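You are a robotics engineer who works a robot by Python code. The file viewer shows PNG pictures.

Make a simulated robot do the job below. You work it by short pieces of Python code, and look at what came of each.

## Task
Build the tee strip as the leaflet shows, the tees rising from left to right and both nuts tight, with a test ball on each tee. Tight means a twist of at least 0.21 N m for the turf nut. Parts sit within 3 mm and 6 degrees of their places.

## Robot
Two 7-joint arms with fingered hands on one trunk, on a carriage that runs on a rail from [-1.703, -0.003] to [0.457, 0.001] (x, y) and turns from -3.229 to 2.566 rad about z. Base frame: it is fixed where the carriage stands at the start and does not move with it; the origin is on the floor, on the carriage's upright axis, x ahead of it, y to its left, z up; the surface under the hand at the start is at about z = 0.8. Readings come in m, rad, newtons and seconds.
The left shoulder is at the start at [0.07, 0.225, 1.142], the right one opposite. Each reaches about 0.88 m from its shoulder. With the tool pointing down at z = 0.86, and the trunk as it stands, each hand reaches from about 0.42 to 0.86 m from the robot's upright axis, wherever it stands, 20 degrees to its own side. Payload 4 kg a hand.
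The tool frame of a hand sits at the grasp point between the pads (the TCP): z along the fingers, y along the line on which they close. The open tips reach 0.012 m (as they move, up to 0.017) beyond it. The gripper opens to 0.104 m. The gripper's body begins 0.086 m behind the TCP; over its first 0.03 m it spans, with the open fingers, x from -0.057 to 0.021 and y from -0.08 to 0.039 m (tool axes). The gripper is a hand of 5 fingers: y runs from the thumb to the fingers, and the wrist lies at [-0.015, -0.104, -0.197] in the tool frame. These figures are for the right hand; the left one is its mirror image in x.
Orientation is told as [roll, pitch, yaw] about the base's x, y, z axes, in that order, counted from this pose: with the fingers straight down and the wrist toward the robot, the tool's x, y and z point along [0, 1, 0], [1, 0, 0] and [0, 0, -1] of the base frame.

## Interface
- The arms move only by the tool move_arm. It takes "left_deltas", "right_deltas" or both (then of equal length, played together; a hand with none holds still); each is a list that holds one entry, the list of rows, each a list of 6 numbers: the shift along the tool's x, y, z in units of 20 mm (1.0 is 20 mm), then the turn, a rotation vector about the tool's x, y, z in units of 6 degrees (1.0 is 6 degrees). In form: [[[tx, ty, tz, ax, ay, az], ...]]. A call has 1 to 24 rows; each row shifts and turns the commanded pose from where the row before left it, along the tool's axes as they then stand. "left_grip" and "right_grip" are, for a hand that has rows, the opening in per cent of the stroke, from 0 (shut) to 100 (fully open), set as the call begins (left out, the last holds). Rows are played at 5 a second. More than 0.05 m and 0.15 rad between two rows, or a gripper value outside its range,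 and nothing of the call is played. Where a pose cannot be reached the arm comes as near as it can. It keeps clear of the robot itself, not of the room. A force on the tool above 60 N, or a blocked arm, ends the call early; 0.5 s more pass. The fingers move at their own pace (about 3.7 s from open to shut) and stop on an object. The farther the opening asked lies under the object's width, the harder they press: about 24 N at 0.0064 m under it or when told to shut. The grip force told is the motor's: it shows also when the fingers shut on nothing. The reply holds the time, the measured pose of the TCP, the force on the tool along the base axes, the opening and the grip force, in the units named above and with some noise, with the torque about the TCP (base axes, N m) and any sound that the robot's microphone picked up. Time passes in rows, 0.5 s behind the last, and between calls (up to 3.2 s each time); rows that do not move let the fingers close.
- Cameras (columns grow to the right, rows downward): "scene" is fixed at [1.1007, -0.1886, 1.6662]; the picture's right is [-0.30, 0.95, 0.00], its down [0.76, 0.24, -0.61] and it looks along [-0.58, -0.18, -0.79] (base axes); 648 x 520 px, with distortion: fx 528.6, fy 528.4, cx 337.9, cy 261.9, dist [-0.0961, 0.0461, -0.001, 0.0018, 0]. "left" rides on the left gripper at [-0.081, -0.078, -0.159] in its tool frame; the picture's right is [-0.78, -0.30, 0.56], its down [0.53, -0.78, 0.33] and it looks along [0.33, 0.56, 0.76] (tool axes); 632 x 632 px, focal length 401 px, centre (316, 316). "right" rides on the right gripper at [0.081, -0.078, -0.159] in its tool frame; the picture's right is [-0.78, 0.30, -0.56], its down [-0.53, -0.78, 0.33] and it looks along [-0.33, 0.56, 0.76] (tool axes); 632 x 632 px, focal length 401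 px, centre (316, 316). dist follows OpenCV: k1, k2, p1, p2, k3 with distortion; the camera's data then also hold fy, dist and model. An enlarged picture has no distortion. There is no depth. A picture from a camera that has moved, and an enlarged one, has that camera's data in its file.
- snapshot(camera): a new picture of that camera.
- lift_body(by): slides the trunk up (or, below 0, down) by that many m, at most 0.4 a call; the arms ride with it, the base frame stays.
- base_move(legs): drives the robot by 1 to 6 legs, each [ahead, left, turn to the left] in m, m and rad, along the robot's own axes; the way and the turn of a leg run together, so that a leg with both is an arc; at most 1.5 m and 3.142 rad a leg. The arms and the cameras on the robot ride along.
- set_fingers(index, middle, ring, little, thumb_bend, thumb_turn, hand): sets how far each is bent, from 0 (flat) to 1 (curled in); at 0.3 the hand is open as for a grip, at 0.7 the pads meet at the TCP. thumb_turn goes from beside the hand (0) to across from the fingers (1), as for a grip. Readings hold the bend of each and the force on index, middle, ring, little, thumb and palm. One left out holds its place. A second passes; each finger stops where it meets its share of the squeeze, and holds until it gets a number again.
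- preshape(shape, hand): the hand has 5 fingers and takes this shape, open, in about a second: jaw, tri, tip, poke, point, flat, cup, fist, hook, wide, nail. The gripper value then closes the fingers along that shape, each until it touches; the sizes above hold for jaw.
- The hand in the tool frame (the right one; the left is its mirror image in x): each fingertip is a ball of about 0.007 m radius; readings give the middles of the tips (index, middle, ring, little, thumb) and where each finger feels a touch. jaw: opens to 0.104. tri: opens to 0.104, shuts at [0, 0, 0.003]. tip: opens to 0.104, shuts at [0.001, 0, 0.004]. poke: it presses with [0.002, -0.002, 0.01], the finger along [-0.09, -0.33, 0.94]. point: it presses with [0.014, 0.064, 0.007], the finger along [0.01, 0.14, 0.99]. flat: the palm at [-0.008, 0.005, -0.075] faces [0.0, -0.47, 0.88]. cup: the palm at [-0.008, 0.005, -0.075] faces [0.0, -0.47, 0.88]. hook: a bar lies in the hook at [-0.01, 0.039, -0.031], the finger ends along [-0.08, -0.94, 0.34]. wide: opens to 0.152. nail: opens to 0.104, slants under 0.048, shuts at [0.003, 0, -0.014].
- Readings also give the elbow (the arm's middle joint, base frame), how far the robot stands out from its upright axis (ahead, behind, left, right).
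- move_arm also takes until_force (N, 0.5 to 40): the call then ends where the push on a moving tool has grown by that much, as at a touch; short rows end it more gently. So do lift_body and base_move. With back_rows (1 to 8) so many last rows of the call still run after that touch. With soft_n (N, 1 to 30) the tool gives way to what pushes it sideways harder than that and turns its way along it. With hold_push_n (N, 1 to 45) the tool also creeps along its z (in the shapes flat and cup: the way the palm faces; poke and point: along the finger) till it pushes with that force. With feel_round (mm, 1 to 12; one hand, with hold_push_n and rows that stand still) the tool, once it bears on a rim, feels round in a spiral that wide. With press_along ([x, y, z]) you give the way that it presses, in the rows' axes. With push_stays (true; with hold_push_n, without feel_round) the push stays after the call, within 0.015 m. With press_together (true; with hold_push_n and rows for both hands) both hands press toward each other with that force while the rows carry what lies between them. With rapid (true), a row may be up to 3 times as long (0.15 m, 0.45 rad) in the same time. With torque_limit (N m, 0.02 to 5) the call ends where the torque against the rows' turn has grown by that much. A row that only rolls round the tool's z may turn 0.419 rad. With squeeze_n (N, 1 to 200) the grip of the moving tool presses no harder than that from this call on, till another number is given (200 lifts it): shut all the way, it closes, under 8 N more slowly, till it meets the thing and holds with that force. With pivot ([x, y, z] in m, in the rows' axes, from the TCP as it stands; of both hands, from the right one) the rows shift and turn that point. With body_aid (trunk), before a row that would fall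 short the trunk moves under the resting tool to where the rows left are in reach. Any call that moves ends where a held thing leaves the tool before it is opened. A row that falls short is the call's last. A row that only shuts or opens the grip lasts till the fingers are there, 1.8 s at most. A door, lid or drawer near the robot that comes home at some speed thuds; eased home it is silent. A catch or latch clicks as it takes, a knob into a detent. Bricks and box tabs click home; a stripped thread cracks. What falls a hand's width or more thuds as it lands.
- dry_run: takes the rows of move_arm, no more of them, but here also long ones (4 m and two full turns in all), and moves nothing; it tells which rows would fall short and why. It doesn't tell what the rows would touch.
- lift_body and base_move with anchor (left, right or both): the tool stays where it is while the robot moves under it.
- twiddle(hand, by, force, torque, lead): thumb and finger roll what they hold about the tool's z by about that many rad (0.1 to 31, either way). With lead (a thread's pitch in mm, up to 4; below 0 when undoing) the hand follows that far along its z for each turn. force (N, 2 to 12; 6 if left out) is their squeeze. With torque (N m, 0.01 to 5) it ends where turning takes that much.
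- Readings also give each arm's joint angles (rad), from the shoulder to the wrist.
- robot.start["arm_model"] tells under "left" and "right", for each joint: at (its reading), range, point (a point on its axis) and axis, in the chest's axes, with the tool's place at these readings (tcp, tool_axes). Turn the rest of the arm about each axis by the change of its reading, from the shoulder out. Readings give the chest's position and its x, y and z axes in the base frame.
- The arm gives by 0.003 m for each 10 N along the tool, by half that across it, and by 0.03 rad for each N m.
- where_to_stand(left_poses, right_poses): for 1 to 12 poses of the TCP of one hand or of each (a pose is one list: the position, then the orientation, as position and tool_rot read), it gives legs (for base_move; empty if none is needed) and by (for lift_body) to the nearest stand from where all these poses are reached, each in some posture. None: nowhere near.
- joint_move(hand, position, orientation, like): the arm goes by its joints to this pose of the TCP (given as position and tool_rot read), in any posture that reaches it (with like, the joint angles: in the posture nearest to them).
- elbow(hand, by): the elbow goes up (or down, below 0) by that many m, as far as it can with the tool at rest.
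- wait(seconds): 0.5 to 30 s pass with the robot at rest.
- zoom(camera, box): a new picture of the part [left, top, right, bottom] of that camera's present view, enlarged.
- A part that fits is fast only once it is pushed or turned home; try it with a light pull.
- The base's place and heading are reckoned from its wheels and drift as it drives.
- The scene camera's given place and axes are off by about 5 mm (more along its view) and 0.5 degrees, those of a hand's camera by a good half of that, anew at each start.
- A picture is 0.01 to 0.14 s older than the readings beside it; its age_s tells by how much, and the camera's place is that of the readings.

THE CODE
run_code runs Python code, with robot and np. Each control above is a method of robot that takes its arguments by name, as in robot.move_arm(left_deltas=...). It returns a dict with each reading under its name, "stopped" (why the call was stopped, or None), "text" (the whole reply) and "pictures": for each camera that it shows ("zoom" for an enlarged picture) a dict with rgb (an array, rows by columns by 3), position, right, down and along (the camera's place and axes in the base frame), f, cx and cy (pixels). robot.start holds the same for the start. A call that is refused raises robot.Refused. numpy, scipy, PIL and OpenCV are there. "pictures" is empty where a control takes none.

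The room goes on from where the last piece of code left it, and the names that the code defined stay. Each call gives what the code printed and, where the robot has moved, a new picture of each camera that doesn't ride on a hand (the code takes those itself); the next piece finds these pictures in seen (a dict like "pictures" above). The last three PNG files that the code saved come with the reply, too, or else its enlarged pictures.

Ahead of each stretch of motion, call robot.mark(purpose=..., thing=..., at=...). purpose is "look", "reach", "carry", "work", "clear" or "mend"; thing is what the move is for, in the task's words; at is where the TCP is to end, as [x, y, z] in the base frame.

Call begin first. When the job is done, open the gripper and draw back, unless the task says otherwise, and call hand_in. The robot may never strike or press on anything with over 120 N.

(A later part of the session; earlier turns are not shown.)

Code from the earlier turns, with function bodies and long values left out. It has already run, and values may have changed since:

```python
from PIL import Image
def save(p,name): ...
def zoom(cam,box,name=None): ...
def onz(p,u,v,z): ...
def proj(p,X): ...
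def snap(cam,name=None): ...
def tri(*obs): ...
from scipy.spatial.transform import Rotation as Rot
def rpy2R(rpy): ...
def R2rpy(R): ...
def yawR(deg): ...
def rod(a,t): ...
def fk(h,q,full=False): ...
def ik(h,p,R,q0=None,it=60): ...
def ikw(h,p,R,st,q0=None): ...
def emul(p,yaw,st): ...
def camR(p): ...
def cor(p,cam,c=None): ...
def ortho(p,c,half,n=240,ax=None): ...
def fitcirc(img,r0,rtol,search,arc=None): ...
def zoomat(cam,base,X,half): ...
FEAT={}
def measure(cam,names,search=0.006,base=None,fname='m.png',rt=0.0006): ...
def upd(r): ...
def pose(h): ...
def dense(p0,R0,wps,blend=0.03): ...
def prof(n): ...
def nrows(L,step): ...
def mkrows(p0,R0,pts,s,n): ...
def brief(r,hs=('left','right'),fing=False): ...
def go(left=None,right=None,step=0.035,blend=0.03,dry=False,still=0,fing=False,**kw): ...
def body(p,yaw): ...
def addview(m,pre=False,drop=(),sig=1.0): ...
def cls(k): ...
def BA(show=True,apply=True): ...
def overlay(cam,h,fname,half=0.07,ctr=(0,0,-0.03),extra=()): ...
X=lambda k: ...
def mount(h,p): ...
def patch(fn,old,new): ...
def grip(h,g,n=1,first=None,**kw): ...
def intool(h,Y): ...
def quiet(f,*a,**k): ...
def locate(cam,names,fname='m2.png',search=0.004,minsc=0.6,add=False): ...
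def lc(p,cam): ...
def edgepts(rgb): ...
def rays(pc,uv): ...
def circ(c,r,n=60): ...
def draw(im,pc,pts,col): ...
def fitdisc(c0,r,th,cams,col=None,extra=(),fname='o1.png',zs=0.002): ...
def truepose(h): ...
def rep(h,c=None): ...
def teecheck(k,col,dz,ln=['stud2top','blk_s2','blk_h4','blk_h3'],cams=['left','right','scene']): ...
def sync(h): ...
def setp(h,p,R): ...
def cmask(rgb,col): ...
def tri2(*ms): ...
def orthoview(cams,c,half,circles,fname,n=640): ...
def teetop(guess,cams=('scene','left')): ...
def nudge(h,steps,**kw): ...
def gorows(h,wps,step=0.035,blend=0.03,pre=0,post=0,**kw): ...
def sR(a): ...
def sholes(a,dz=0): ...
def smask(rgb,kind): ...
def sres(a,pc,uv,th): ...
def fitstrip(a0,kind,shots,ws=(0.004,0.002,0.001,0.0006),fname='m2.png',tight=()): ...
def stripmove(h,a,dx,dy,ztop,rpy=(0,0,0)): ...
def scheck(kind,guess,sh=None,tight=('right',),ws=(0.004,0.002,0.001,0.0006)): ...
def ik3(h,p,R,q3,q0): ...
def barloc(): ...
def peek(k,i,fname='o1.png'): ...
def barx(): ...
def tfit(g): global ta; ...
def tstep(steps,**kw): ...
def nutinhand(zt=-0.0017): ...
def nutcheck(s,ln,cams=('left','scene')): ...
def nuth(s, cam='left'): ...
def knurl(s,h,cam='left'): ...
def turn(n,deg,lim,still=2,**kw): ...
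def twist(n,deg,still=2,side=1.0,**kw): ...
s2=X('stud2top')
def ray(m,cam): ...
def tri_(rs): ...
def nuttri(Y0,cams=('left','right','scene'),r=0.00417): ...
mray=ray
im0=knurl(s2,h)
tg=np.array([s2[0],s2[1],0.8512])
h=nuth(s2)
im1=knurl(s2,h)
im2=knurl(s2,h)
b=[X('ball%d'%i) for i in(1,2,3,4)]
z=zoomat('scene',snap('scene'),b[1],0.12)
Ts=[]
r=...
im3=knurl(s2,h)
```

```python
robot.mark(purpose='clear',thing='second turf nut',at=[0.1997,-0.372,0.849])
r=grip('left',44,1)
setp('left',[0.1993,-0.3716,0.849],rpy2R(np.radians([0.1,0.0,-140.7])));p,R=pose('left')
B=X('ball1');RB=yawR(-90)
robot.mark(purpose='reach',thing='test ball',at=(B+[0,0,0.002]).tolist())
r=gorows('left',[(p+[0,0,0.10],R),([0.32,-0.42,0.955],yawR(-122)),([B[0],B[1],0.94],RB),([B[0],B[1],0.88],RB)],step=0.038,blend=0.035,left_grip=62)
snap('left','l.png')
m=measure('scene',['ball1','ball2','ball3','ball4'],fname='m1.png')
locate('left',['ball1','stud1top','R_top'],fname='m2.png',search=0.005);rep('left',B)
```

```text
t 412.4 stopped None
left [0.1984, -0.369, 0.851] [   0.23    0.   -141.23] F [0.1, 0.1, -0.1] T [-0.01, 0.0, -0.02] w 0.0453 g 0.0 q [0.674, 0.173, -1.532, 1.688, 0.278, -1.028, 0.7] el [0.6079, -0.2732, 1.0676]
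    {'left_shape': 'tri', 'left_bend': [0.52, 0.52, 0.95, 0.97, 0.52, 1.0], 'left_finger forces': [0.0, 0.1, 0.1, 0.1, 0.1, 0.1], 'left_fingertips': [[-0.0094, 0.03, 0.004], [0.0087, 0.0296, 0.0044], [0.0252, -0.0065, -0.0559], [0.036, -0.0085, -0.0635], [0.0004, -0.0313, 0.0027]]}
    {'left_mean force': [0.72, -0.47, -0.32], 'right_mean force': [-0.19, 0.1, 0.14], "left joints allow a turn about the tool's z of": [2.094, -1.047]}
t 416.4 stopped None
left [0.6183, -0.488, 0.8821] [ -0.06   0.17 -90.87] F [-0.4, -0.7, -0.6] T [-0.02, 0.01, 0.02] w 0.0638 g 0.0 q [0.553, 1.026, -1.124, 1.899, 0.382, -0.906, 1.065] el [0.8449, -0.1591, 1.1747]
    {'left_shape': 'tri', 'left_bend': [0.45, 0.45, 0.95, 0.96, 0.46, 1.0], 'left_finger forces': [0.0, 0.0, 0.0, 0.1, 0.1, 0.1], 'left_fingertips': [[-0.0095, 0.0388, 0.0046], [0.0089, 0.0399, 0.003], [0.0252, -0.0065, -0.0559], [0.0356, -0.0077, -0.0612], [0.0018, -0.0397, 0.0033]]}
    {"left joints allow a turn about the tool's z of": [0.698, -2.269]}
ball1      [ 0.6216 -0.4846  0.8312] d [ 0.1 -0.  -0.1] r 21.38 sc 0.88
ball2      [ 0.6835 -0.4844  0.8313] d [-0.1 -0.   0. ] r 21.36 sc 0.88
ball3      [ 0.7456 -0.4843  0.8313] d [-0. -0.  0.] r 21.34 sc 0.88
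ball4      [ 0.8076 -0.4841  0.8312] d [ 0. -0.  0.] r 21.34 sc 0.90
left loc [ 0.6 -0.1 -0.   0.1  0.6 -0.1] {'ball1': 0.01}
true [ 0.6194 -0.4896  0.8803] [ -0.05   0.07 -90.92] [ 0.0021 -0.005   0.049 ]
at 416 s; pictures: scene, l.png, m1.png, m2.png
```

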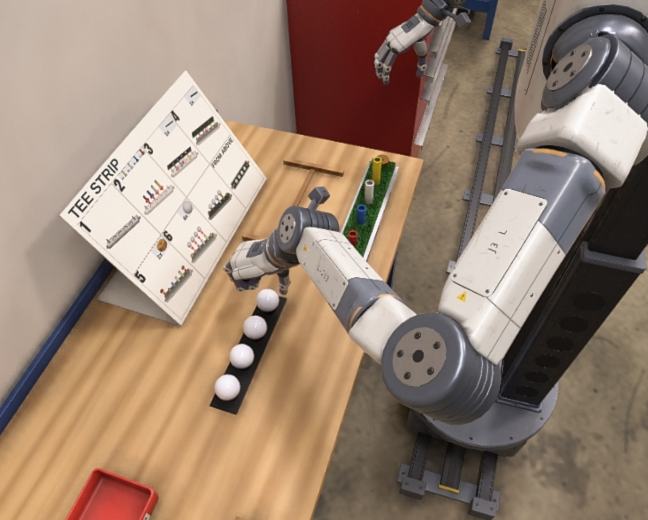

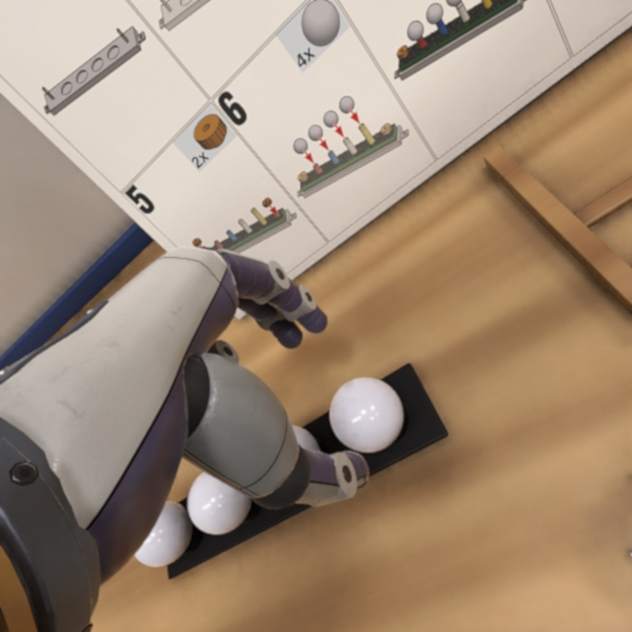

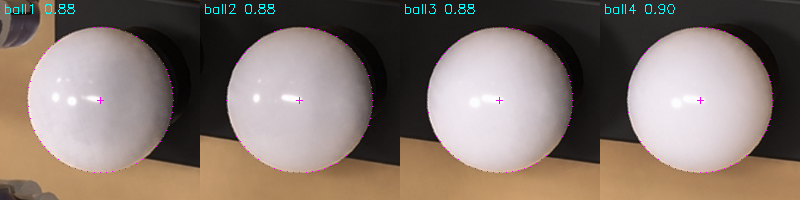

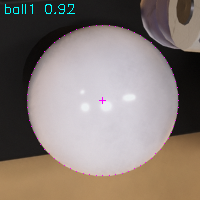

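```python
p,R=sync('left')
tg=B+[0,0,0.002]
r=gorows('left',[(tg+[0,0,0.025],RB),(tg,RB)],step=0.012,blend=0.012)
locate('left',['ball1'],fname='m2.png',search=0.005);rep('left',B)
overlay('left','left','o1.png',half=0.055,ctr=(0,0,0));overlay('scene','left','o2.png',half=0.06,ctr=(0,0,0))
```

```text
true [ 0.6194 -0.4896  0.8803] [ -0.05   0.07 -90.92]
t 418.0 stopped None
left [0.6217, -0.4839, 0.8341] [  0.29   0.23 -89.95] F [-0.2, 0.1, -0.4] T [0.0, -0.04, -0.03] w 0.0638 g 0.1 q [0.482, 0.967, -1.131, 1.792, 0.281, -0.84, 1.107] el [0.8328, -0.1596, 1.1532]
    {'left_shape': 'tri', 'left_bend': [0.45, 0.45, 0.95, 0.96, 0.46, 1.0], 'left_finger forces': [0.0, 0.0, 0.0, 0.1, 0.1, 0.1], 'left_fingertips': [[-0.0095, 0.0388, 0.0046], [0.0089, 0.0399, 0.003], [0.0252, -0.0065, -0.0559], [0.0356, -0.0077, -0.0612], [0.0018, -0.0397, 0.0033]]}
    {"left joints allow a turn about the tool's z of": [0.524, -2.443]}
left loc [ 0.1  1.6 -0.2 -1.1  0.1  0. ] {'ball1': 0.02}
true [ 0.6231 -0.4848  0.8328] [  0.35   0.31 -89.87] [-0.0015 -0.0002  0.0015]
at 418 s; pictures: scene, m2.png, o1.png, o2.png
```

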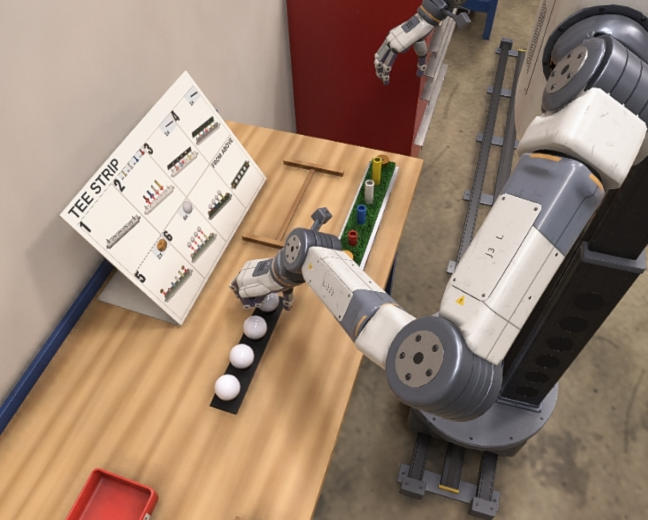

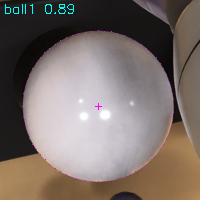

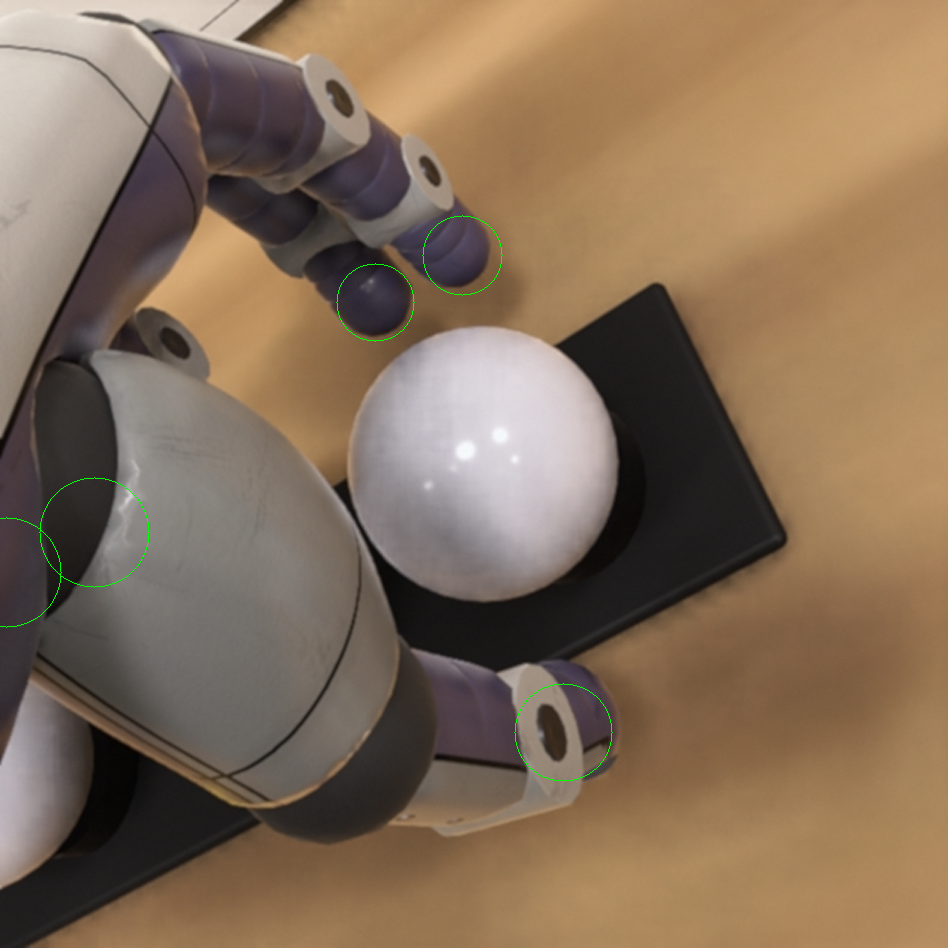

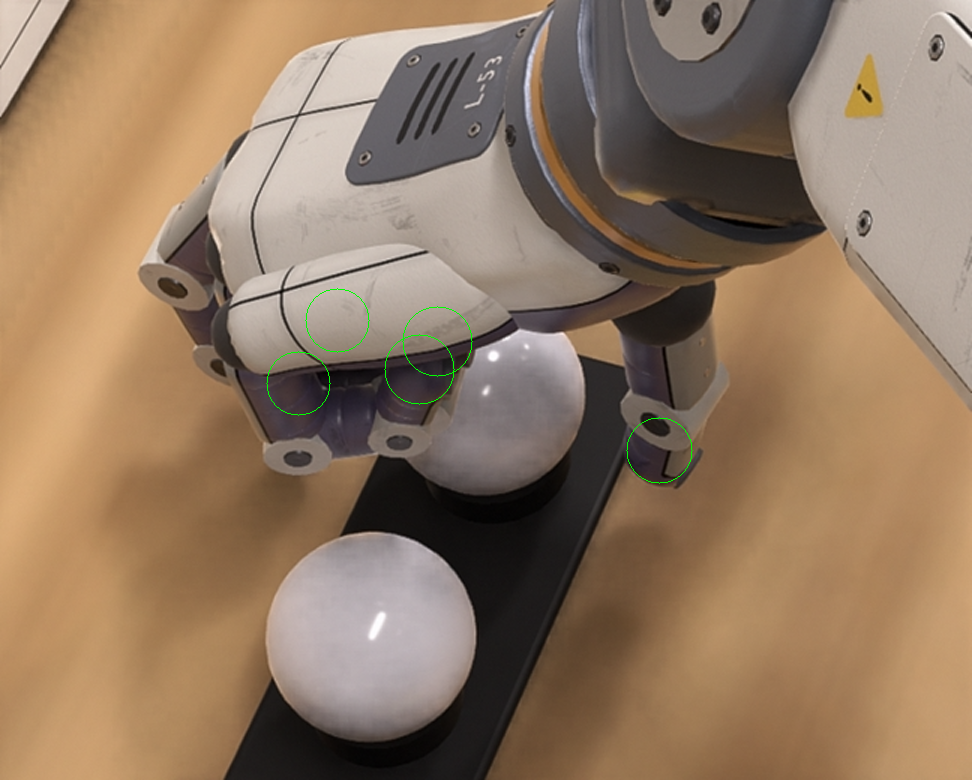

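```python
r=grip('left',20,5,squeeze_n=8)
def ballinhand():
    p,R=truepose('left');FEAT['bx']=[p+R@[0,0,0.002],0.02135,'s']
    m=quiet(measure,'left',['bx'],search=0.006,fname='m3.png',rt=0.0002)['bx']
    o,d=mray(m,'left');L=np.linalg.norm(m['Y']-cor(m['pose'],'left')['position']);D=0.02135/np.sin(np.arctan(m['r']/L))
    Y=o+d*D;print('ball in tool',np.round(R.T@(Y-p)*1e3,2),round(m['sc'],2),'| at z=2mm',np.round(R.T@(o+d*(0.002-R[:,2]@(o-p))/(R[:,2]@d)-p)*1e3,2));return Y,R.T@(Y-p)
Y,BT=ballinhand();print((Y-B)*1e3)
overlay('left','left','o1.png',half=0.055,ctr=(0,0,0))
T=X('Y_top')+[0,0,0.0202];p,R=pose('left')
for yw in(-90,-100,-110):
    RT=yawR(yw);go(left=[(p+[0,0,0.09],R),([0.40,-0.43,0.975],RT),(T+[0,0,0.055],RT),(T,RT)],dry=True)
```

```text
t 419.7 stopped None
left [0.6215, -0.4838, 0.8343] [  0.29   0.23 -89.95] F [-0.1, -0.5, -0.2] T [-0.02, -0.01, -0.01] w 0.0347 g 7.9 q [0.482, 0.967, -1.129, 1.794, 0.281, -0.841, 1.107] el [0.8328, -0.1596, 1.1532]
    {'left_shape': 'tri', 'left_bend': [0.56, 0.57, 1.0, 1.0, 0.56, 1.0], 'left_finger forces': [4.6, 4.1, 0.0, 0.1, 7.8, 0.1], 'left_fingertips': [[-0.0095, 0.0245, 0.0053], [0.0087, 0.0249, 0.004], [0.0248, -0.0069, -0.0632], [0.0363, -0.0072, -0.0685], [0.0009, -0.0273, 0.003]], 'left_touch': [[-0.0071, 0.0204, 0.0039], [0.007, 0.0196, 0.0044], None, None, [-0.0001, -0.0218, 0.0031]]}
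    {'left_mean force': [0.11, -0.46, 0.38], 'right_mean force': [0.18, -0.01, 0.09], "left joints allow a turn about the tool's z of": [0.524, -2.443]}
ball in tool [-1.25 -0.6   2.09] 0.76 | at z=2mm [-1.29 -0.64  2.  ]
[ 0.0859  0.4377 -0.3893]
18 rows: every row is in reach
left fingertips at the last pose, as now bent (base frame): [[0.246, -0.395, 0.916], [0.264, -0.395, 0.917], [0.28, -0.363, 0.984], [0.291, -0.363, 0.988], [0.255, -0.343, 0.917]]
18 rows: every row is in reach
left fingertips at the last pose, as now bent (base frame): [[0.242, -0.393, 0.916], [0.26, -0.396, 0.917], [0.281, -0.367, 0.984], [0.292, -0.369, 0.989], [0.26, -0.343, 0.917]]
18 rows: every row is in reach
left fingertips at the last pose, as now bent (base frame): [[0.238, -0.391, 0.916], [0.255, -0.397, 0.917], [0.281, -0.372, 0.983], [0.292, -0.376, 0.988], [0.265, -0.345, 0.917]]
at 420 s; pictures: scene, m3.png, o1.png
```

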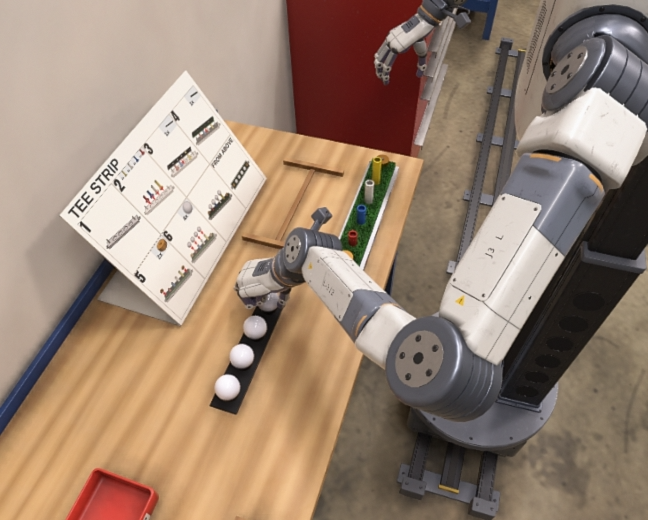

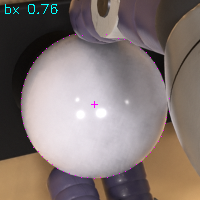

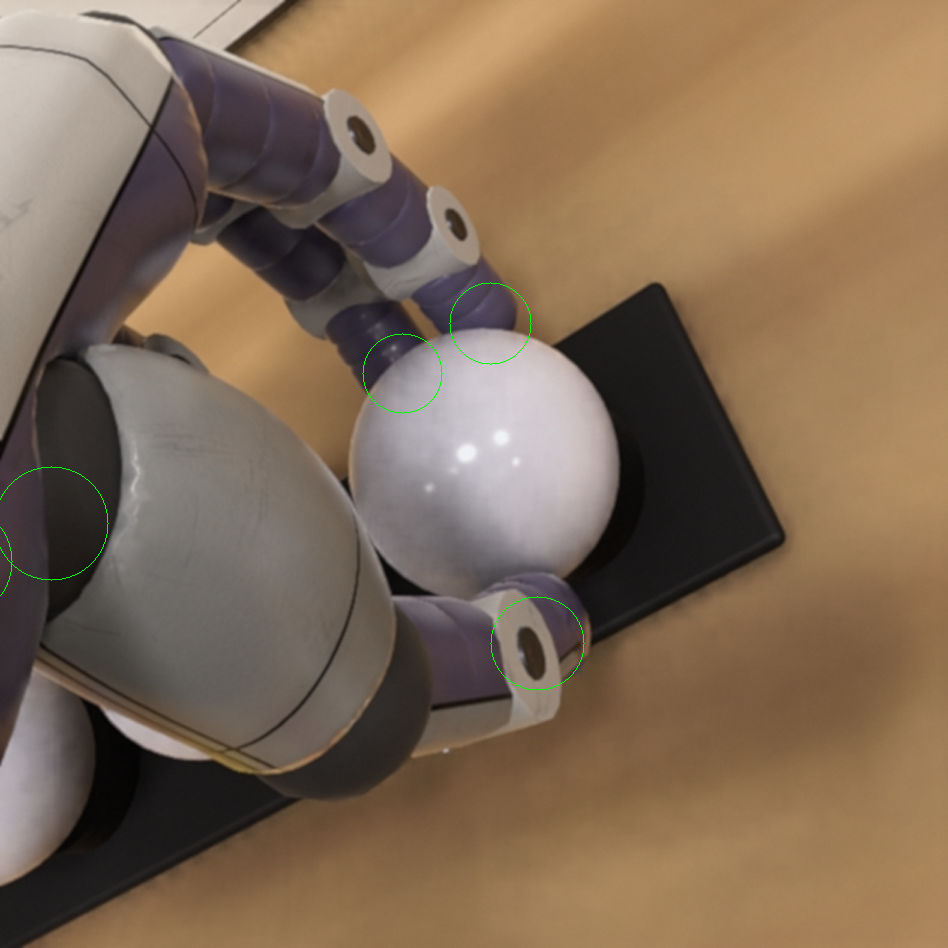

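```python
def balltri(T,Y0,cams=('left','right','scene')):
    FEAT['bx']=[np.array(Y0),0.02135,'s'];rs=[];ims=[]
    for c in cams:
        m=quiet(measure,c,['bx'],search=0.005,fname='t.png',rt=0.0002).get('bx')
        if m is None: continue
        ims.append(np.array(Image.open('t.png')))
        print(c,round(m['sc'],2),round(m['r']*1e3,2),np.round((m['Y']-T)*1e3,2))
        if m['sc']>0.45: rs.append(mray(m,c))
    Image.fromarray(np.hstack(ims)).save('t.png')
    if len(rs)<2: return None
    P,e=tri_(rs);print('tri rel seat',np.round((P-T)*1e3,2),e);return P
p,R=sync('left');setp('left',p,rpy2R(np.radians([0.15,0.15,-90])));p,R=pose('left');RT=yawR(-100)
tg=T-RT@BT
robot.mark(purpose='carry',thing='test ball',at=tg.tolist())
r=gorows('left',[(p+[0,0,0.085],R),([0.40,-0.425,0.968],yawR(-97)),(tg+[0,0,0.05],RT),(tg+[0,0,0.016],RT)],step=0.035,blend=0.035)
locate('right',['stud2top'],fname='m1.png')
locate('left',['stud2top','W_top','B_top'],fname='m2.png',search=0.005,minsc=0.7);rep('left')
Y,BT=ballinhand();print('rel seat',(Y-T)*1e3)
P=balltri(T,Y);snap('left','l.png');snap('right','r.png')
```

```text
true [ 0.6229 -0.4848  0.8329] [  0.38   0.28 -89.85]
t 423.6 stopped None
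left [0.257, -0.3708, 0.9387] [  0.29  -0.11 -99.58] F [0.4, 0.1, -0.4] T [-0.02, -0.01, 0.0] w 0.0345 g 8.2 q [0.623, 0.15, -1.429, 1.977, 0.023, -1.712, 1.276] el [0.5986, -0.2613, 1.0607]
    {'left_shape': 'tri', 'left_bend': [0.56, 0.57, 1.0, 1.0, 0.56, 1.0], 'left_finger forces': [4.4, 3.8, 0.0, 0.0, 8.2, 0.0], 'left_fingertips': [[-0.0095, 0.0245, 0.0053], [0.0093, 0.0239, 0.0034], [0.0248, -0.0045, -0.0644], [0.0369, -0.0052, -0.07], [0.0009, -0.0273, 0.003]], 'left_touch': [[-0.0083, 0.0194, 0.0037], [0.0061, 0.0202, 0.0036], None, None, [0.0005, -0.0207, 0.0028]]}
    {"left joints allow a turn about the tool's z of": [4.538, -0.524]}
right loc [ 0.5  0.1  0.3 -0.3  0.7  0.1] {'stud2top': 0.01}
left loc [ 0.2  0.2 -0.  -0.6  0.  -1.3] {'stud2top': 0.02, 'B_top': 0.03}
true [ 0.2556 -0.3715  0.9381] [  0.27  -0.14 -99.65] 
ball in tool [-1.26 -0.81  2.32] 0.76 | at z=2mm [-1.41 -0.97  2.  ]
rel seat [-0.4724 -0.1202 15.9882]
left 0.77 21.47 [-0.52 -0.52 16.19]
scene 0.61 21.34 [-0.22 -0.06 15.68]
tri rel seat [-0.33 -0.19 15.67] [0.13, 0.13]
at 424 s; pictures: scene, t.png, l.png, r.png
```

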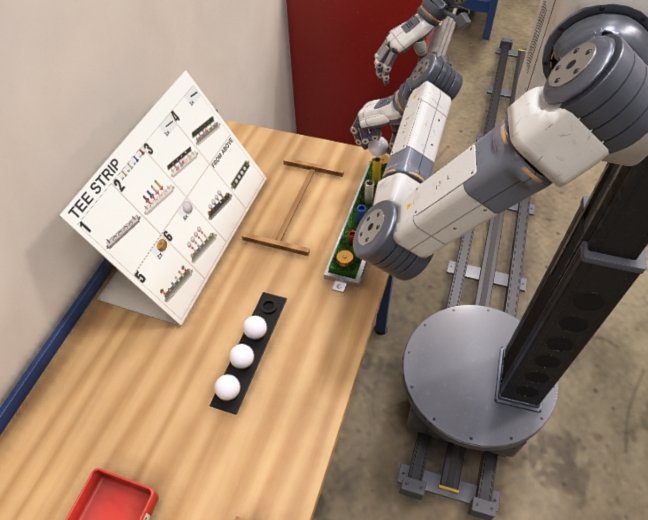

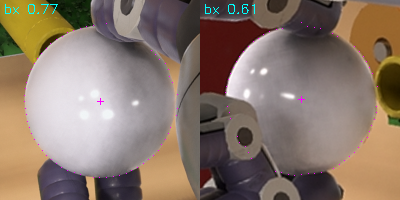

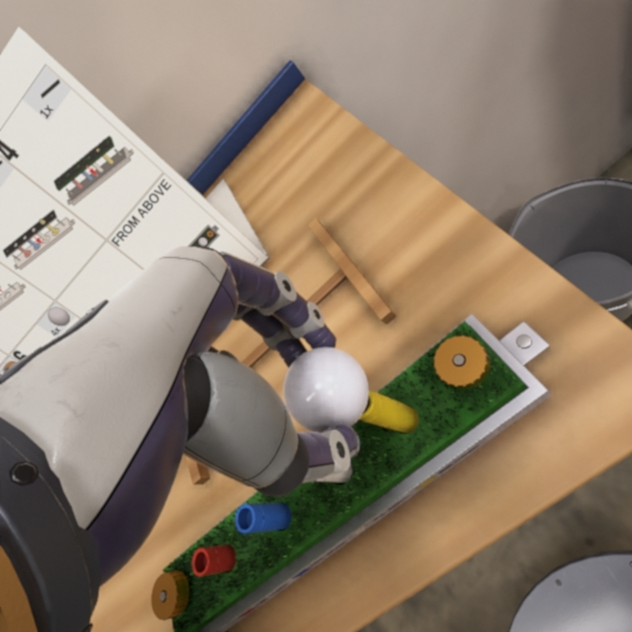

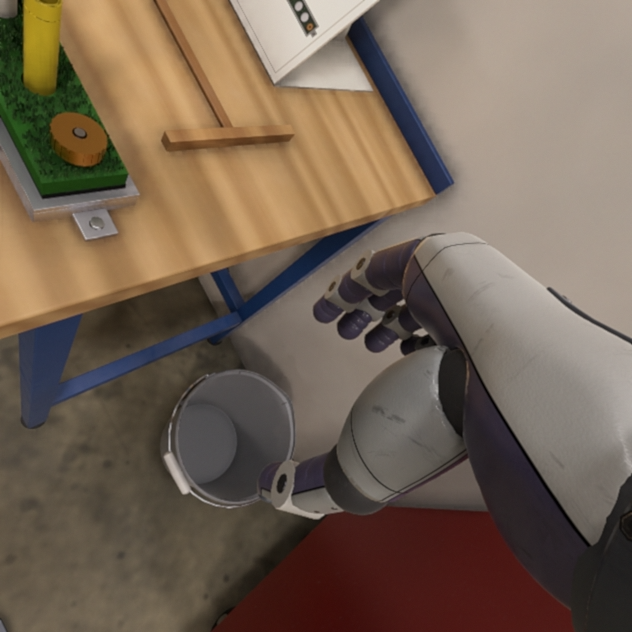

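```python
r=nudge('left',[(0.2,0.1,-5),(0.2,0.1,-5),(0,0,-3),(0,0,-1.5),(0,0,-1),(0,0,-0.8),(0,0,-0.6),(0,0,-0.6)],until_force=1.5)
locate('left',['stud2top','W_top','B_top'],fname='m2.png',search=0.005,minsc=0.7);rep('left')
Y,BT=ballinhand();print('rel seat',(Y-T)*1e3)
P=balltri(T,Y)
z=zoomat('scene',snap('scene'),T,0.06);save(z,'s.png')
```

```text
t 425.8 stopped stopped in row 8 (left hand): the force on the tool changed by as much as was asked; the commanded pose now lies on the row's line, as far along as the tool got
left [0.2566, -0.37, 0.9236] [  0.17  -0.11 -99.58] F [-0.5, -1.0, 0.8] T [0.01, 0.01, -0.01] w 0.0348 g 8.3 q [0.606, 0.159, -1.443, 1.95, 0.002, -1.674, 1.283] el [0.6017, -0.2549, 1.0593]
    {'left_shape': 'tri', 'left_bend': [0.56, 0.57, 1.0, 1.0, 0.56, 1.0], 'left_finger forces': [4.5, 3.9, 0.1, 0.1, 8.2, 0.0], 'left_fingertips': [[-0.0095, 0.0245, 0.0053], [0.0093, 0.0239, 0.0034], [0.0248, -0.0045, -0.0644], [0.0369, -0.0052, -0.07], [0.0009, -0.0273, 0.003]], 'left_touch': [[-0.0078, 0.0201, 0.0036], [0.0065, 0.0201, 0.0045], None, None, [0.0, -0.021, 0.0033]]}
    {"left joints allow a turn about the tool's z of": [4.363, -0.524], 'stopped in row 8 (left hand)': "the force on the tool changed by as much as was asked; the commanded pose now lies on the row's line, as far along as the tool got"}
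left loc [-0.5 -0.5 -0.4  0.  -0.7 -0.4] {'stud2top': 0.02, 'B_top': 0.01}
true [ 0.2564 -0.371   0.923 ] [  0.24  -0.31 -99.64] 
ball in tool [-1.33 -0.92  2.02] 0.77 | at z=2mm [-1.34 -0.93  2.  ]
rel seat [0.2275 0.5313 1.2055]
left 0.77 21.41 [0.05 1.12 0.8 ]
scene 0.61 21.35 [0.54 0.25 0.92]
tri rel seat [0.43 0.27 0.8 ] [0.04, 0.04]
at 426 s; pictures: scene, m3.png, t.png, s.png
```

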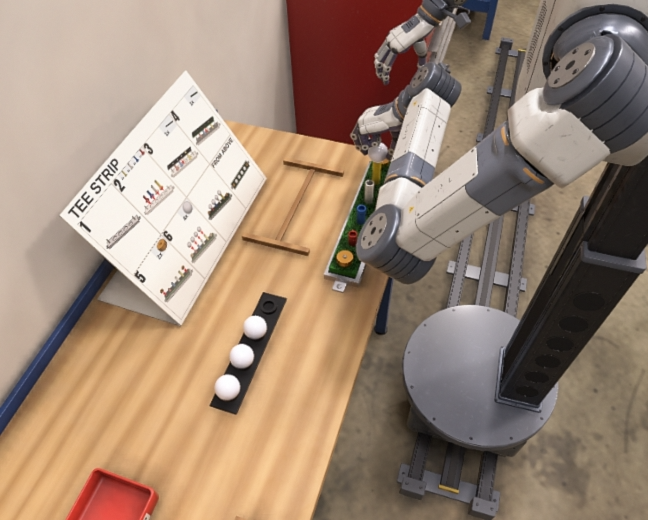

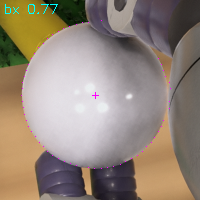

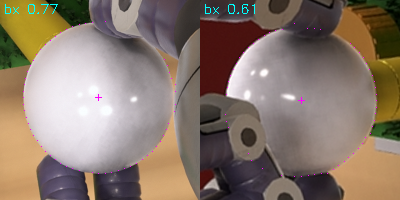

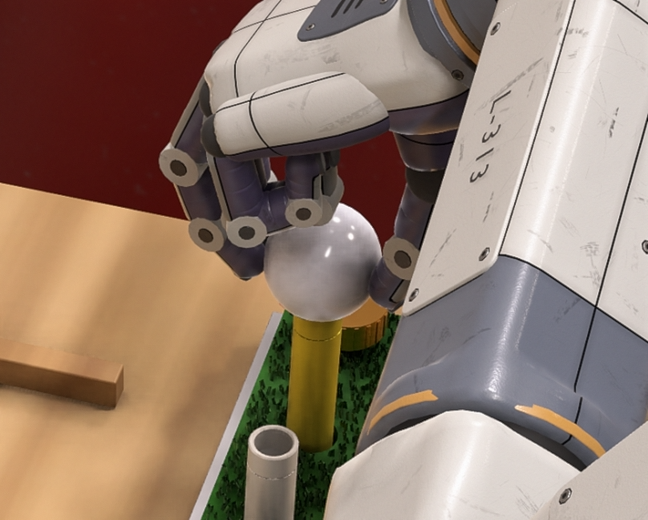

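```python
robot.mark(purpose='clear',thing='test ball',at=(T+[0,0,0.06]).tolist())
r=grip('left',62,1)
locate('left',['stud2top','W_top','B_top'],fname='m2.png',search=0.005,minsc=0.7);rep('left')
Y,_=ballinhand();print('rel seat',(Y-T)*1e3)
P=balltri(T,Y)
z=zoomat('scene',snap('scene'),T,0.06);save(z,'s.png')
```

```text
t 427.3 stopped None
left [0.2566, -0.37, 0.9235] [  0.17  -0.11 -99.58] F [-0.7, -0.4, -0.4] T [-0.02, 0.02, 0.01] w 0.0663 g 0.1 q [0.604, 0.159, -1.443, 1.95, 0.0, -1.674, 1.283] el [0.6015, -0.2548, 1.0549]
    {'left_shape': 'tri', 'left_bend': [0.45, 0.45, 0.96, 0.97, 0.44, 1.0], 'left_finger forces': [0.1, 0.0, 0.1, 0.1, 0.0, 0.0], 'left_fingertips': [[-0.0093, 0.0402, 0.0042], [0.0087, 0.0388, 0.0034], [0.0253, -0.0076, -0.0567], [0.036, -0.0087, -0.0615], [-0.0001, -0.0411, 0.0028]]}
    {'left_mean force': [0.16, -0.22, 0.19], 'right_mean force': [0.16, 0.25, -0.21], "left joints allow a turn about the tool's z of": [4.363, -0.524]}
left loc [-0.5 -0.5 -0.5  0.1 -0.7 -0.4] {'stud2top': 0.02, 'B_top': 0.02}
true [ 0.2564 -0.371   0.9229] [  0.23  -0.31 -99.64] 
ball in tool [-1.53 -0.84  1.81] 0.87 | at z=2mm [-1.44 -0.74  2.  ]
rel seat [0.0365 0.507  1.2533]
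left 0.87 21.4 [-0.13  1.06  0.87]
scene 0.7 21.28 [0.37 0.3  0.92]
tri rel seat [0.22 0.26 0.8 ] [0.02, 0.02]
at 427 s; pictures: scene, m3.png, t.png, s.png
```

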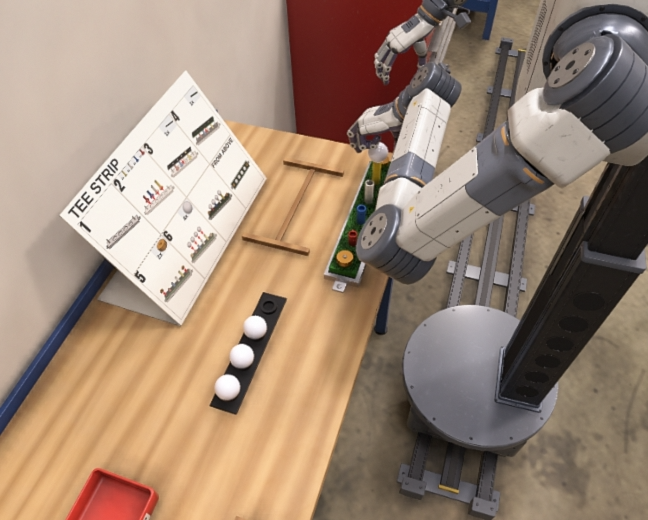

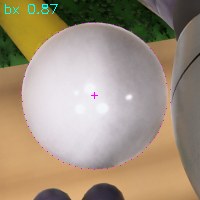

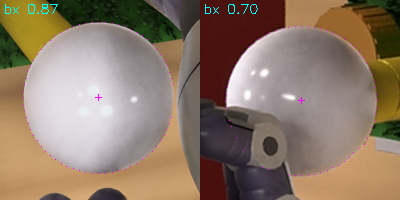

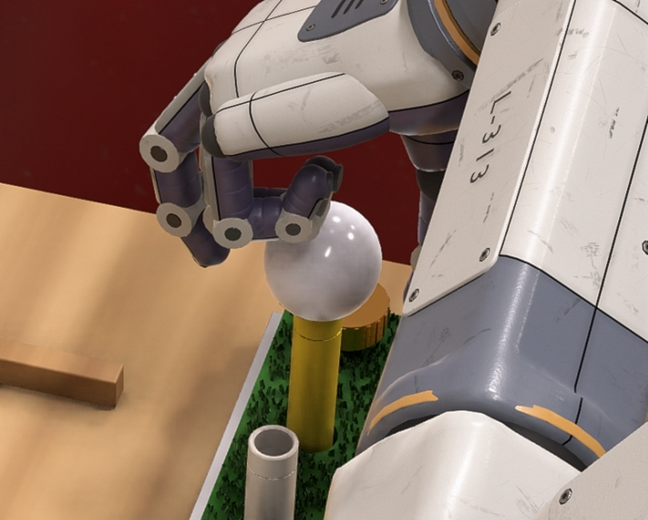

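```python
FEAT['ballY']=[P.copy(),0.02135,'s']
def toball(name,yawc=None):
    B=X(name);p,R=sync('left')
    robot.mark(purpose='reach',thing='test ball',at=(B+[0,0,0.002]).tolist())
    r=gorows('left',[(p+[0,0,0.06],R),([B[0],B[1],0.935],RB),([B[0],B[1],0.875],RB)],step=0.035,blend=0.028)
    m=measure('scene',[name]+[k for k in('ballY','ballW','ballB') if k in FEAT],fname='m1.png')
    locate('left',[name],fname='m2.png',search=0.005);rep('left',B);snap('left','l.png')
    return B,m
B,m=toball('ball2')
```

```text
true [ 0.2564 -0.371   0.9229] [  0.23  -0.31 -99.64]
t 431.4 stopped None
left [0.6827, -0.484, 0.8722] [ -0.11   0.34 -90.07] F [0.1, 0.3, 1.1] T [0.02, 0.0, -0.01] w 0.0663 g 0.1 q [0.482, 1.134, -1.059, 1.829, 0.464, -0.745, 0.983] el [0.8651, -0.1356, 1.194]
    {'left_shape': 'tri', 'left_bend': [0.45, 0.45, 0.95, 0.96, 0.44, 1.0], 'left_finger forces': [0.0, 0.1, 0.1, 0.1, 0.0, 0.0], 'left_fingertips': [[-0.0093, 0.0402, 0.0042], [0.0087, 0.0388, 0.0034], [0.0253, -0.0076, -0.0567], [0.036, -0.0087, -0.0615], [-0.0001, -0.0411, 0.0028]]}
    {"left joints allow a turn about the tool's z of": [0.349, -2.443]}
ball2      [ 0.6835 -0.4845  0.8313] d [-0. -0.  0.] r 21.36 sc 0.82
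ballY      [ 0.2552 -0.3704  0.9206] d [ 0.  -0.3  0. ] r 21.42 sc 0.84
left loc [ 0.3  0.3 -0.1 -0.3  0.3 -0. ] {'ball2': 0.01}
true [ 0.6839 -0.4855  0.8714] [ -0.16   0.2  -90.15] [-0.0002 -0.0009  0.0402]
at 431 s; pictures: scene, m1.png, m2.png, l.png
```

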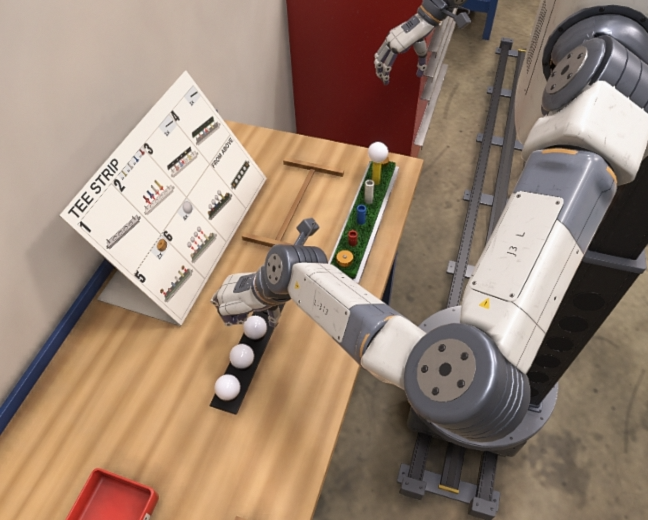

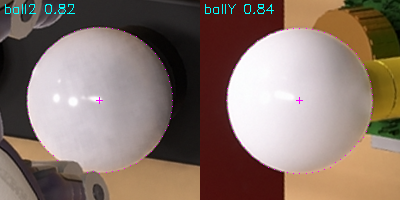

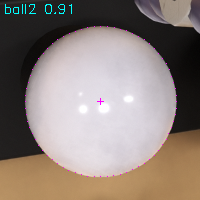

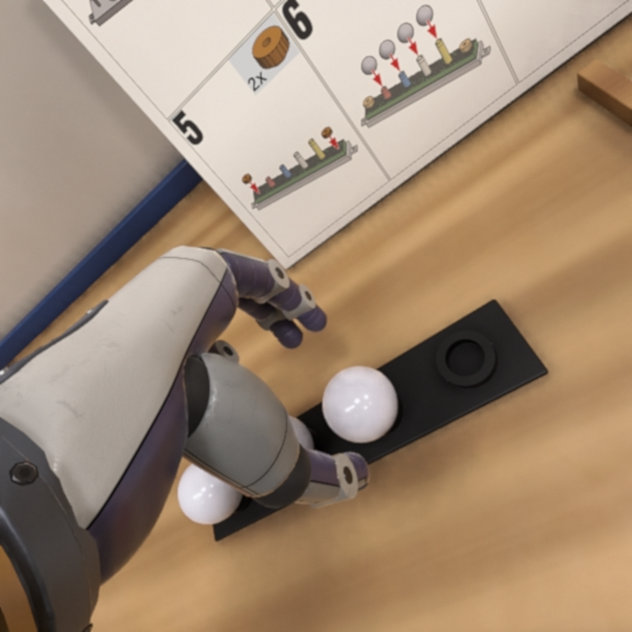

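```python
def pick(name):
    B=X(name);p,R=sync('left');tg=B+[-0.0005,0,0.002]
    r=gorows('left',[(tg+[0,0,0.02],RB),(tg,RB)],step=0.012,blend=0.012)
    locate('left',[name],fname='m2.png',search=0.005);Y,BT=ballinhand()
    assert abs(BT[0])<0.003 and abs(BT[1])<0.003 and -0.002<BT[2]<0.005,'ball off centre'
    r=grip('left',20,5,squeeze_n=8)
    assert 0.030<r['left_width']<0.04 and min(np.array(r['left_finger forces'])[[0,1,4]])>1.5,'grip'
    Y,BT=ballinhand();return BT
def carry(tee,BT,yw,ln):
    T=X(tee)+[0,0,0.021];p,R=sync('left');setp('left',p,Rot.from_matrix([R,RB]).mean().as_matrix());p,R=pose('left');RT=yawR(yw);tg=T-RT@BT
    robot.mark(purpose='carry',thing='test ball',at=tg.tolist())
    r=gorows('left',[(p+[0,0,0.09],R),(tg+[0,0,0.055],RT),(tg+[0,0,0.015],RT)],step=0.035,blend=0.035)
    return T,look(T,ln)
def look(T,ln):
    locate('left',ln,fname='m2.png',search=0.005,minsc=0.7);rep('left')
    Y,BT=ballinhand();print('rel seat',(Y-T)*1e3)
    P=balltri(T,Y,('left','scene'));snap('left','l.png');return Y,P
BT=pick('ball2')
ln=['stud2top','ballY','R_top','stud1top']
T,(Y,P)=carry('W_top',BT,-97,ln)
```

```text
true [ 0.6839 -0.4855  0.8714] [ -0.16   0.2  -90.15]
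t 432.7 stopped None
left [0.6814, -0.4815, 0.8355] [  0.     0.34 -90.07] F [0.4, 0.8, 0.0] T [0.02, 0.04, 0.01] w 0.0663 g 0.0 q [0.452, 1.075, -1.091, 1.74, 0.384, -0.686, 1.021] el [0.8559, -0.1431, 1.1753]
    {'left_shape': 'tri', 'left_bend': [0.45, 0.45, 0.95, 0.96, 0.44, 1.0], 'left_finger forces': [0.0, 0.0, 0.0, 0.0, 0.1, 0.1], 'left_fingertips': [[-0.0093, 0.0402, 0.0042], [0.0087, 0.0388, 0.0034], [0.0253, -0.0076, -0.0567], [0.036, -0.0087, -0.0615], [-0.0001, -0.0411, 0.0028]]}
    {"left joints allow a turn about the tool's z of": [0.349, -2.618]}
left loc [-0.6  0.7 -0.1 -0.6 -0.4  0.1] {'ball2': 0.01}
ball in tool [1.74 1.09 3.64] 0.86 | at z=2mm [0.92 0.29 2.  ]
t 435.1 stopped None
left [0.6811, -0.4815, 0.8356] [ -0.11   0.34 -90.07] F [-0.9, -1.0, -0.2] T [-0.01, 0.02, -0.01] w 0.036 g 7.5 q [0.452, 1.075, -1.091, 1.742, 0.384, -0.688, 1.021] el [0.8559, -0.1431, 1.1753]
    {'left_shape': 'tri', 'left_bend': [0.58, 0.57, 1.0, 1.0, 0.55, 1.0], 'left_finger forces': [2.4, 4.1, 0.0, 0.0, 7.1, 0.0], 'left_fingertips': [[-0.0093, 0.0221, 0.004], [0.0086, 0.024, 0.004], [0.0252, -0.0051, -0.0652], [0.0363, -0.0045, -0.0695], [0.0003, -0.0281, 0.0037]], 'left_touch': [[-0.0068, 0.0181, 0.004], [0.0087, 0.0187, 0.0042], None, None, [0.0008, -0.0232, 0.003]]}
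    {'left_mean force': [0.05, -0.39, 0.42], 'right_mean force': [0.11, -0.07, 0.0], "left joints allow a turn about the tool's z of": [0.349, -2.618]}
ball in tool [ 1.98 -2.17  2.39] 0.72 | at z=2mm [ 1.78 -2.36  2.  ]
true [ 0.6814 -0.4832  0.8354] [ -0.23   0.19 -90.02]
t 439.0 stopped None
left [0.3153, -0.3718, 0.9243] [  0.06   0.11 -97.  ] F [0.2, -0.2, -0.2] T [0.0, 0.0, 0.0] w 0.0344 g 7.9 q [0.557, 0.316, -1.379, 2.08, -0.005, -1.667, 1.262] el [0.6549, -0.238, 1.06]
    {'left_shape': 'tri', 'left_bend': [0.58, 0.58, 1.0, 1.0, 0.55, 1.0], 'left_finger forces': [2.3, 4.7, 0.0, 0.1, 7.4, 0.0], 'left_fingertips': [[-0.0097, 0.0215, 0.0037], [0.0091, 0.0229, 0.0035], [0.0252, -0.0051, -0.0652], [0.0362, -0.0049, -0.0708], [0.0003, -0.0281, 0.0029]], 'left_touch': [[-0.0076, 0.0169, 0.0042], [0.0082, 0.0179, 0.0045], None, None, [0.0008, -0.0243, 0.0033]]}
    {"left joints allow a turn about the tool's z of": [4.538, -0.524]}
left loc [-0.8  0.7  0.4  1.  -0.5  1.7] {'stud2top': 0.02, 'ballY': 0.05, 'R_top': 0.02, 'stud1top': 0.04}
true [ 0.3149 -0.3735  0.9244] [  0.04  -0.09 -97.16] 
ball in tool [ 2.47 -2.79  2.92] 0.7 | at z=2mm [ 2.   -3.22  2.  ]
rel seat [ 1.1565 -0.9092 13.1687]
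left 0.69 21.48 [ 0.12 -0.91 12.7 ]
scene 0.61 21.38 [ 0.82 -0.76 13.49]
tri rel seat [ 0.93 -0.73 13.59] [0.0, 0.0]
at 439 s; pictures: scene, m3.png, t.png, l.png
```

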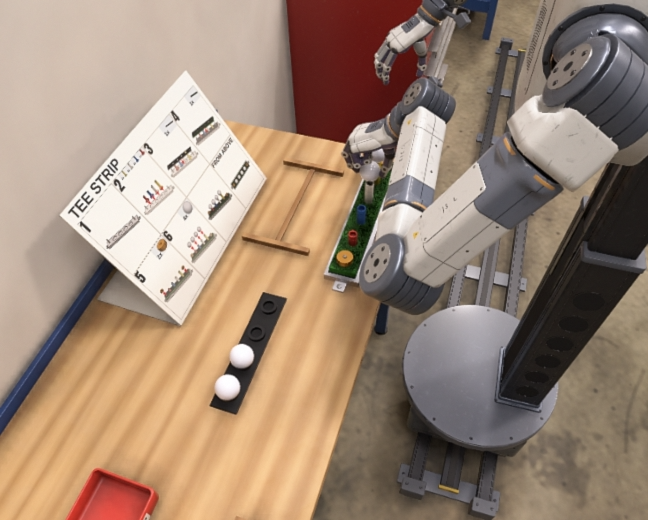

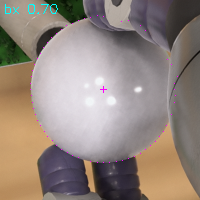

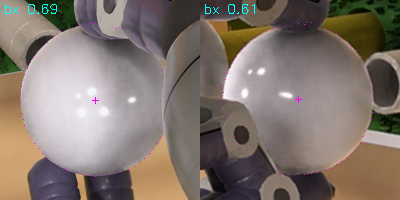

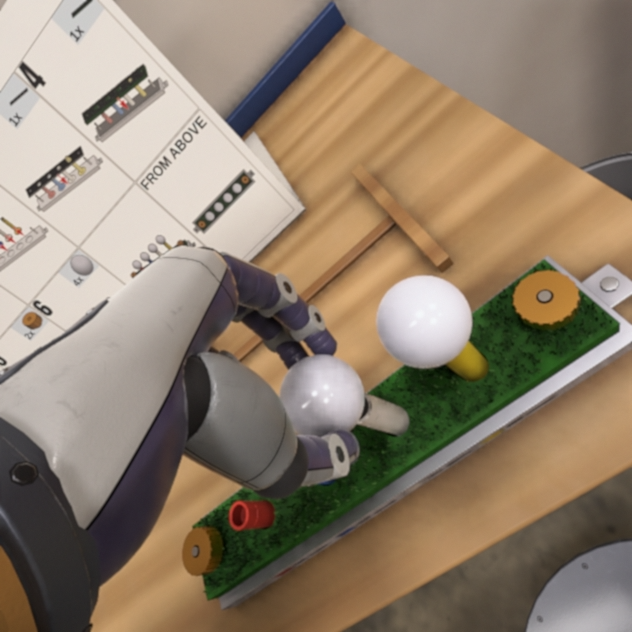

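```python
def lower(T,P,bias=(0,0)):
    d=(T-P)*1e3;d[:2]+=bias;H=-d[2]-2.7
    return nudge('left',[(d[0]*.4,d[1]*.4,-H*.35),(d[0]*.4,d[1]*.4,-H*.4),(d[0]*.2,d[1]*.2,-H*.25),(0,0,-1.5),(0,0,-1),(0,0,-0.8),(0,0,-0.6),(0,0,-0.5)],until_force=1.5)
r=lower(T,P)
Y,P=look(T,ln)
z=zoomat('scene',snap('scene'),T,0.06);save(z,'s.png')
```

```text
t 441.3 stopped stopped in row 8 (left hand): the force on the tool changed by as much as was asked; the commanded pose now lies on the row's line, as far along as the tool got
left [0.3131, -0.3707, 0.9104] [  0.06   0.11 -97.  ] F [-0.2, -0.3, -1.0] T [0.0, -0.01, -0.03] w 0.0341 g 8.0 q [0.539, 0.316, -1.389, 2.046, -0.026, -1.627, 1.269] el [0.6545, -0.2317, 1.054]
    {'left_shape': 'tri', 'left_bend': [0.58, 0.58, 1.0, 1.0, 0.55, 1.0], 'left_finger forces': [2.7, 4.8, 0.1, 0.0, 7.7, 0.0], 'left_fingertips': [[-0.0097, 0.0215, 0.0037], [0.0091, 0.0229, 0.0035], [0.0252, -0.0051, -0.0652], [0.0362, -0.0049, -0.0708], [0.0003, -0.0281, 0.0029]], 'left_touch': [[-0.007, 0.0176, 0.0044], [0.0086, 0.0183, 0.0036], None, None, [0.0008, -0.0238, 0.0025]]}
    {"left joints allow a turn about the tool's z of": [4.538, -0.873], 'stopped in row 8 (left hand)': "the force on the tool changed by as much as was asked; the commanded pose now lies on the row's line, as far along as the tool got"}
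left loc [-1.1  1.   0.1  0.6  1.6 -1.2] {'stud2top': 0.06, 'ballY': 0.09, 'R_top': 0.03, 'stud1top': 0.04}
true [ 0.3131 -0.3733  0.9098] [  0.03  -0.11 -97.19] 
ball in tool [ 2.51 -2.67  3.  ] 0.67 | at z=2mm [ 2.   -3.14  2.  ]
rel seat [-0.6265 -0.8661 -1.5053]
left 0.66 21.45 [-1.71 -1.36 -1.74]
scene 0.61 21.44 [-1.07 -0.71 -1.08]
tri rel seat [-0.95 -0.68 -0.98] [0.01, 0.01]
at 441 s; pictures: scene, t.png, l.png, s.png
```

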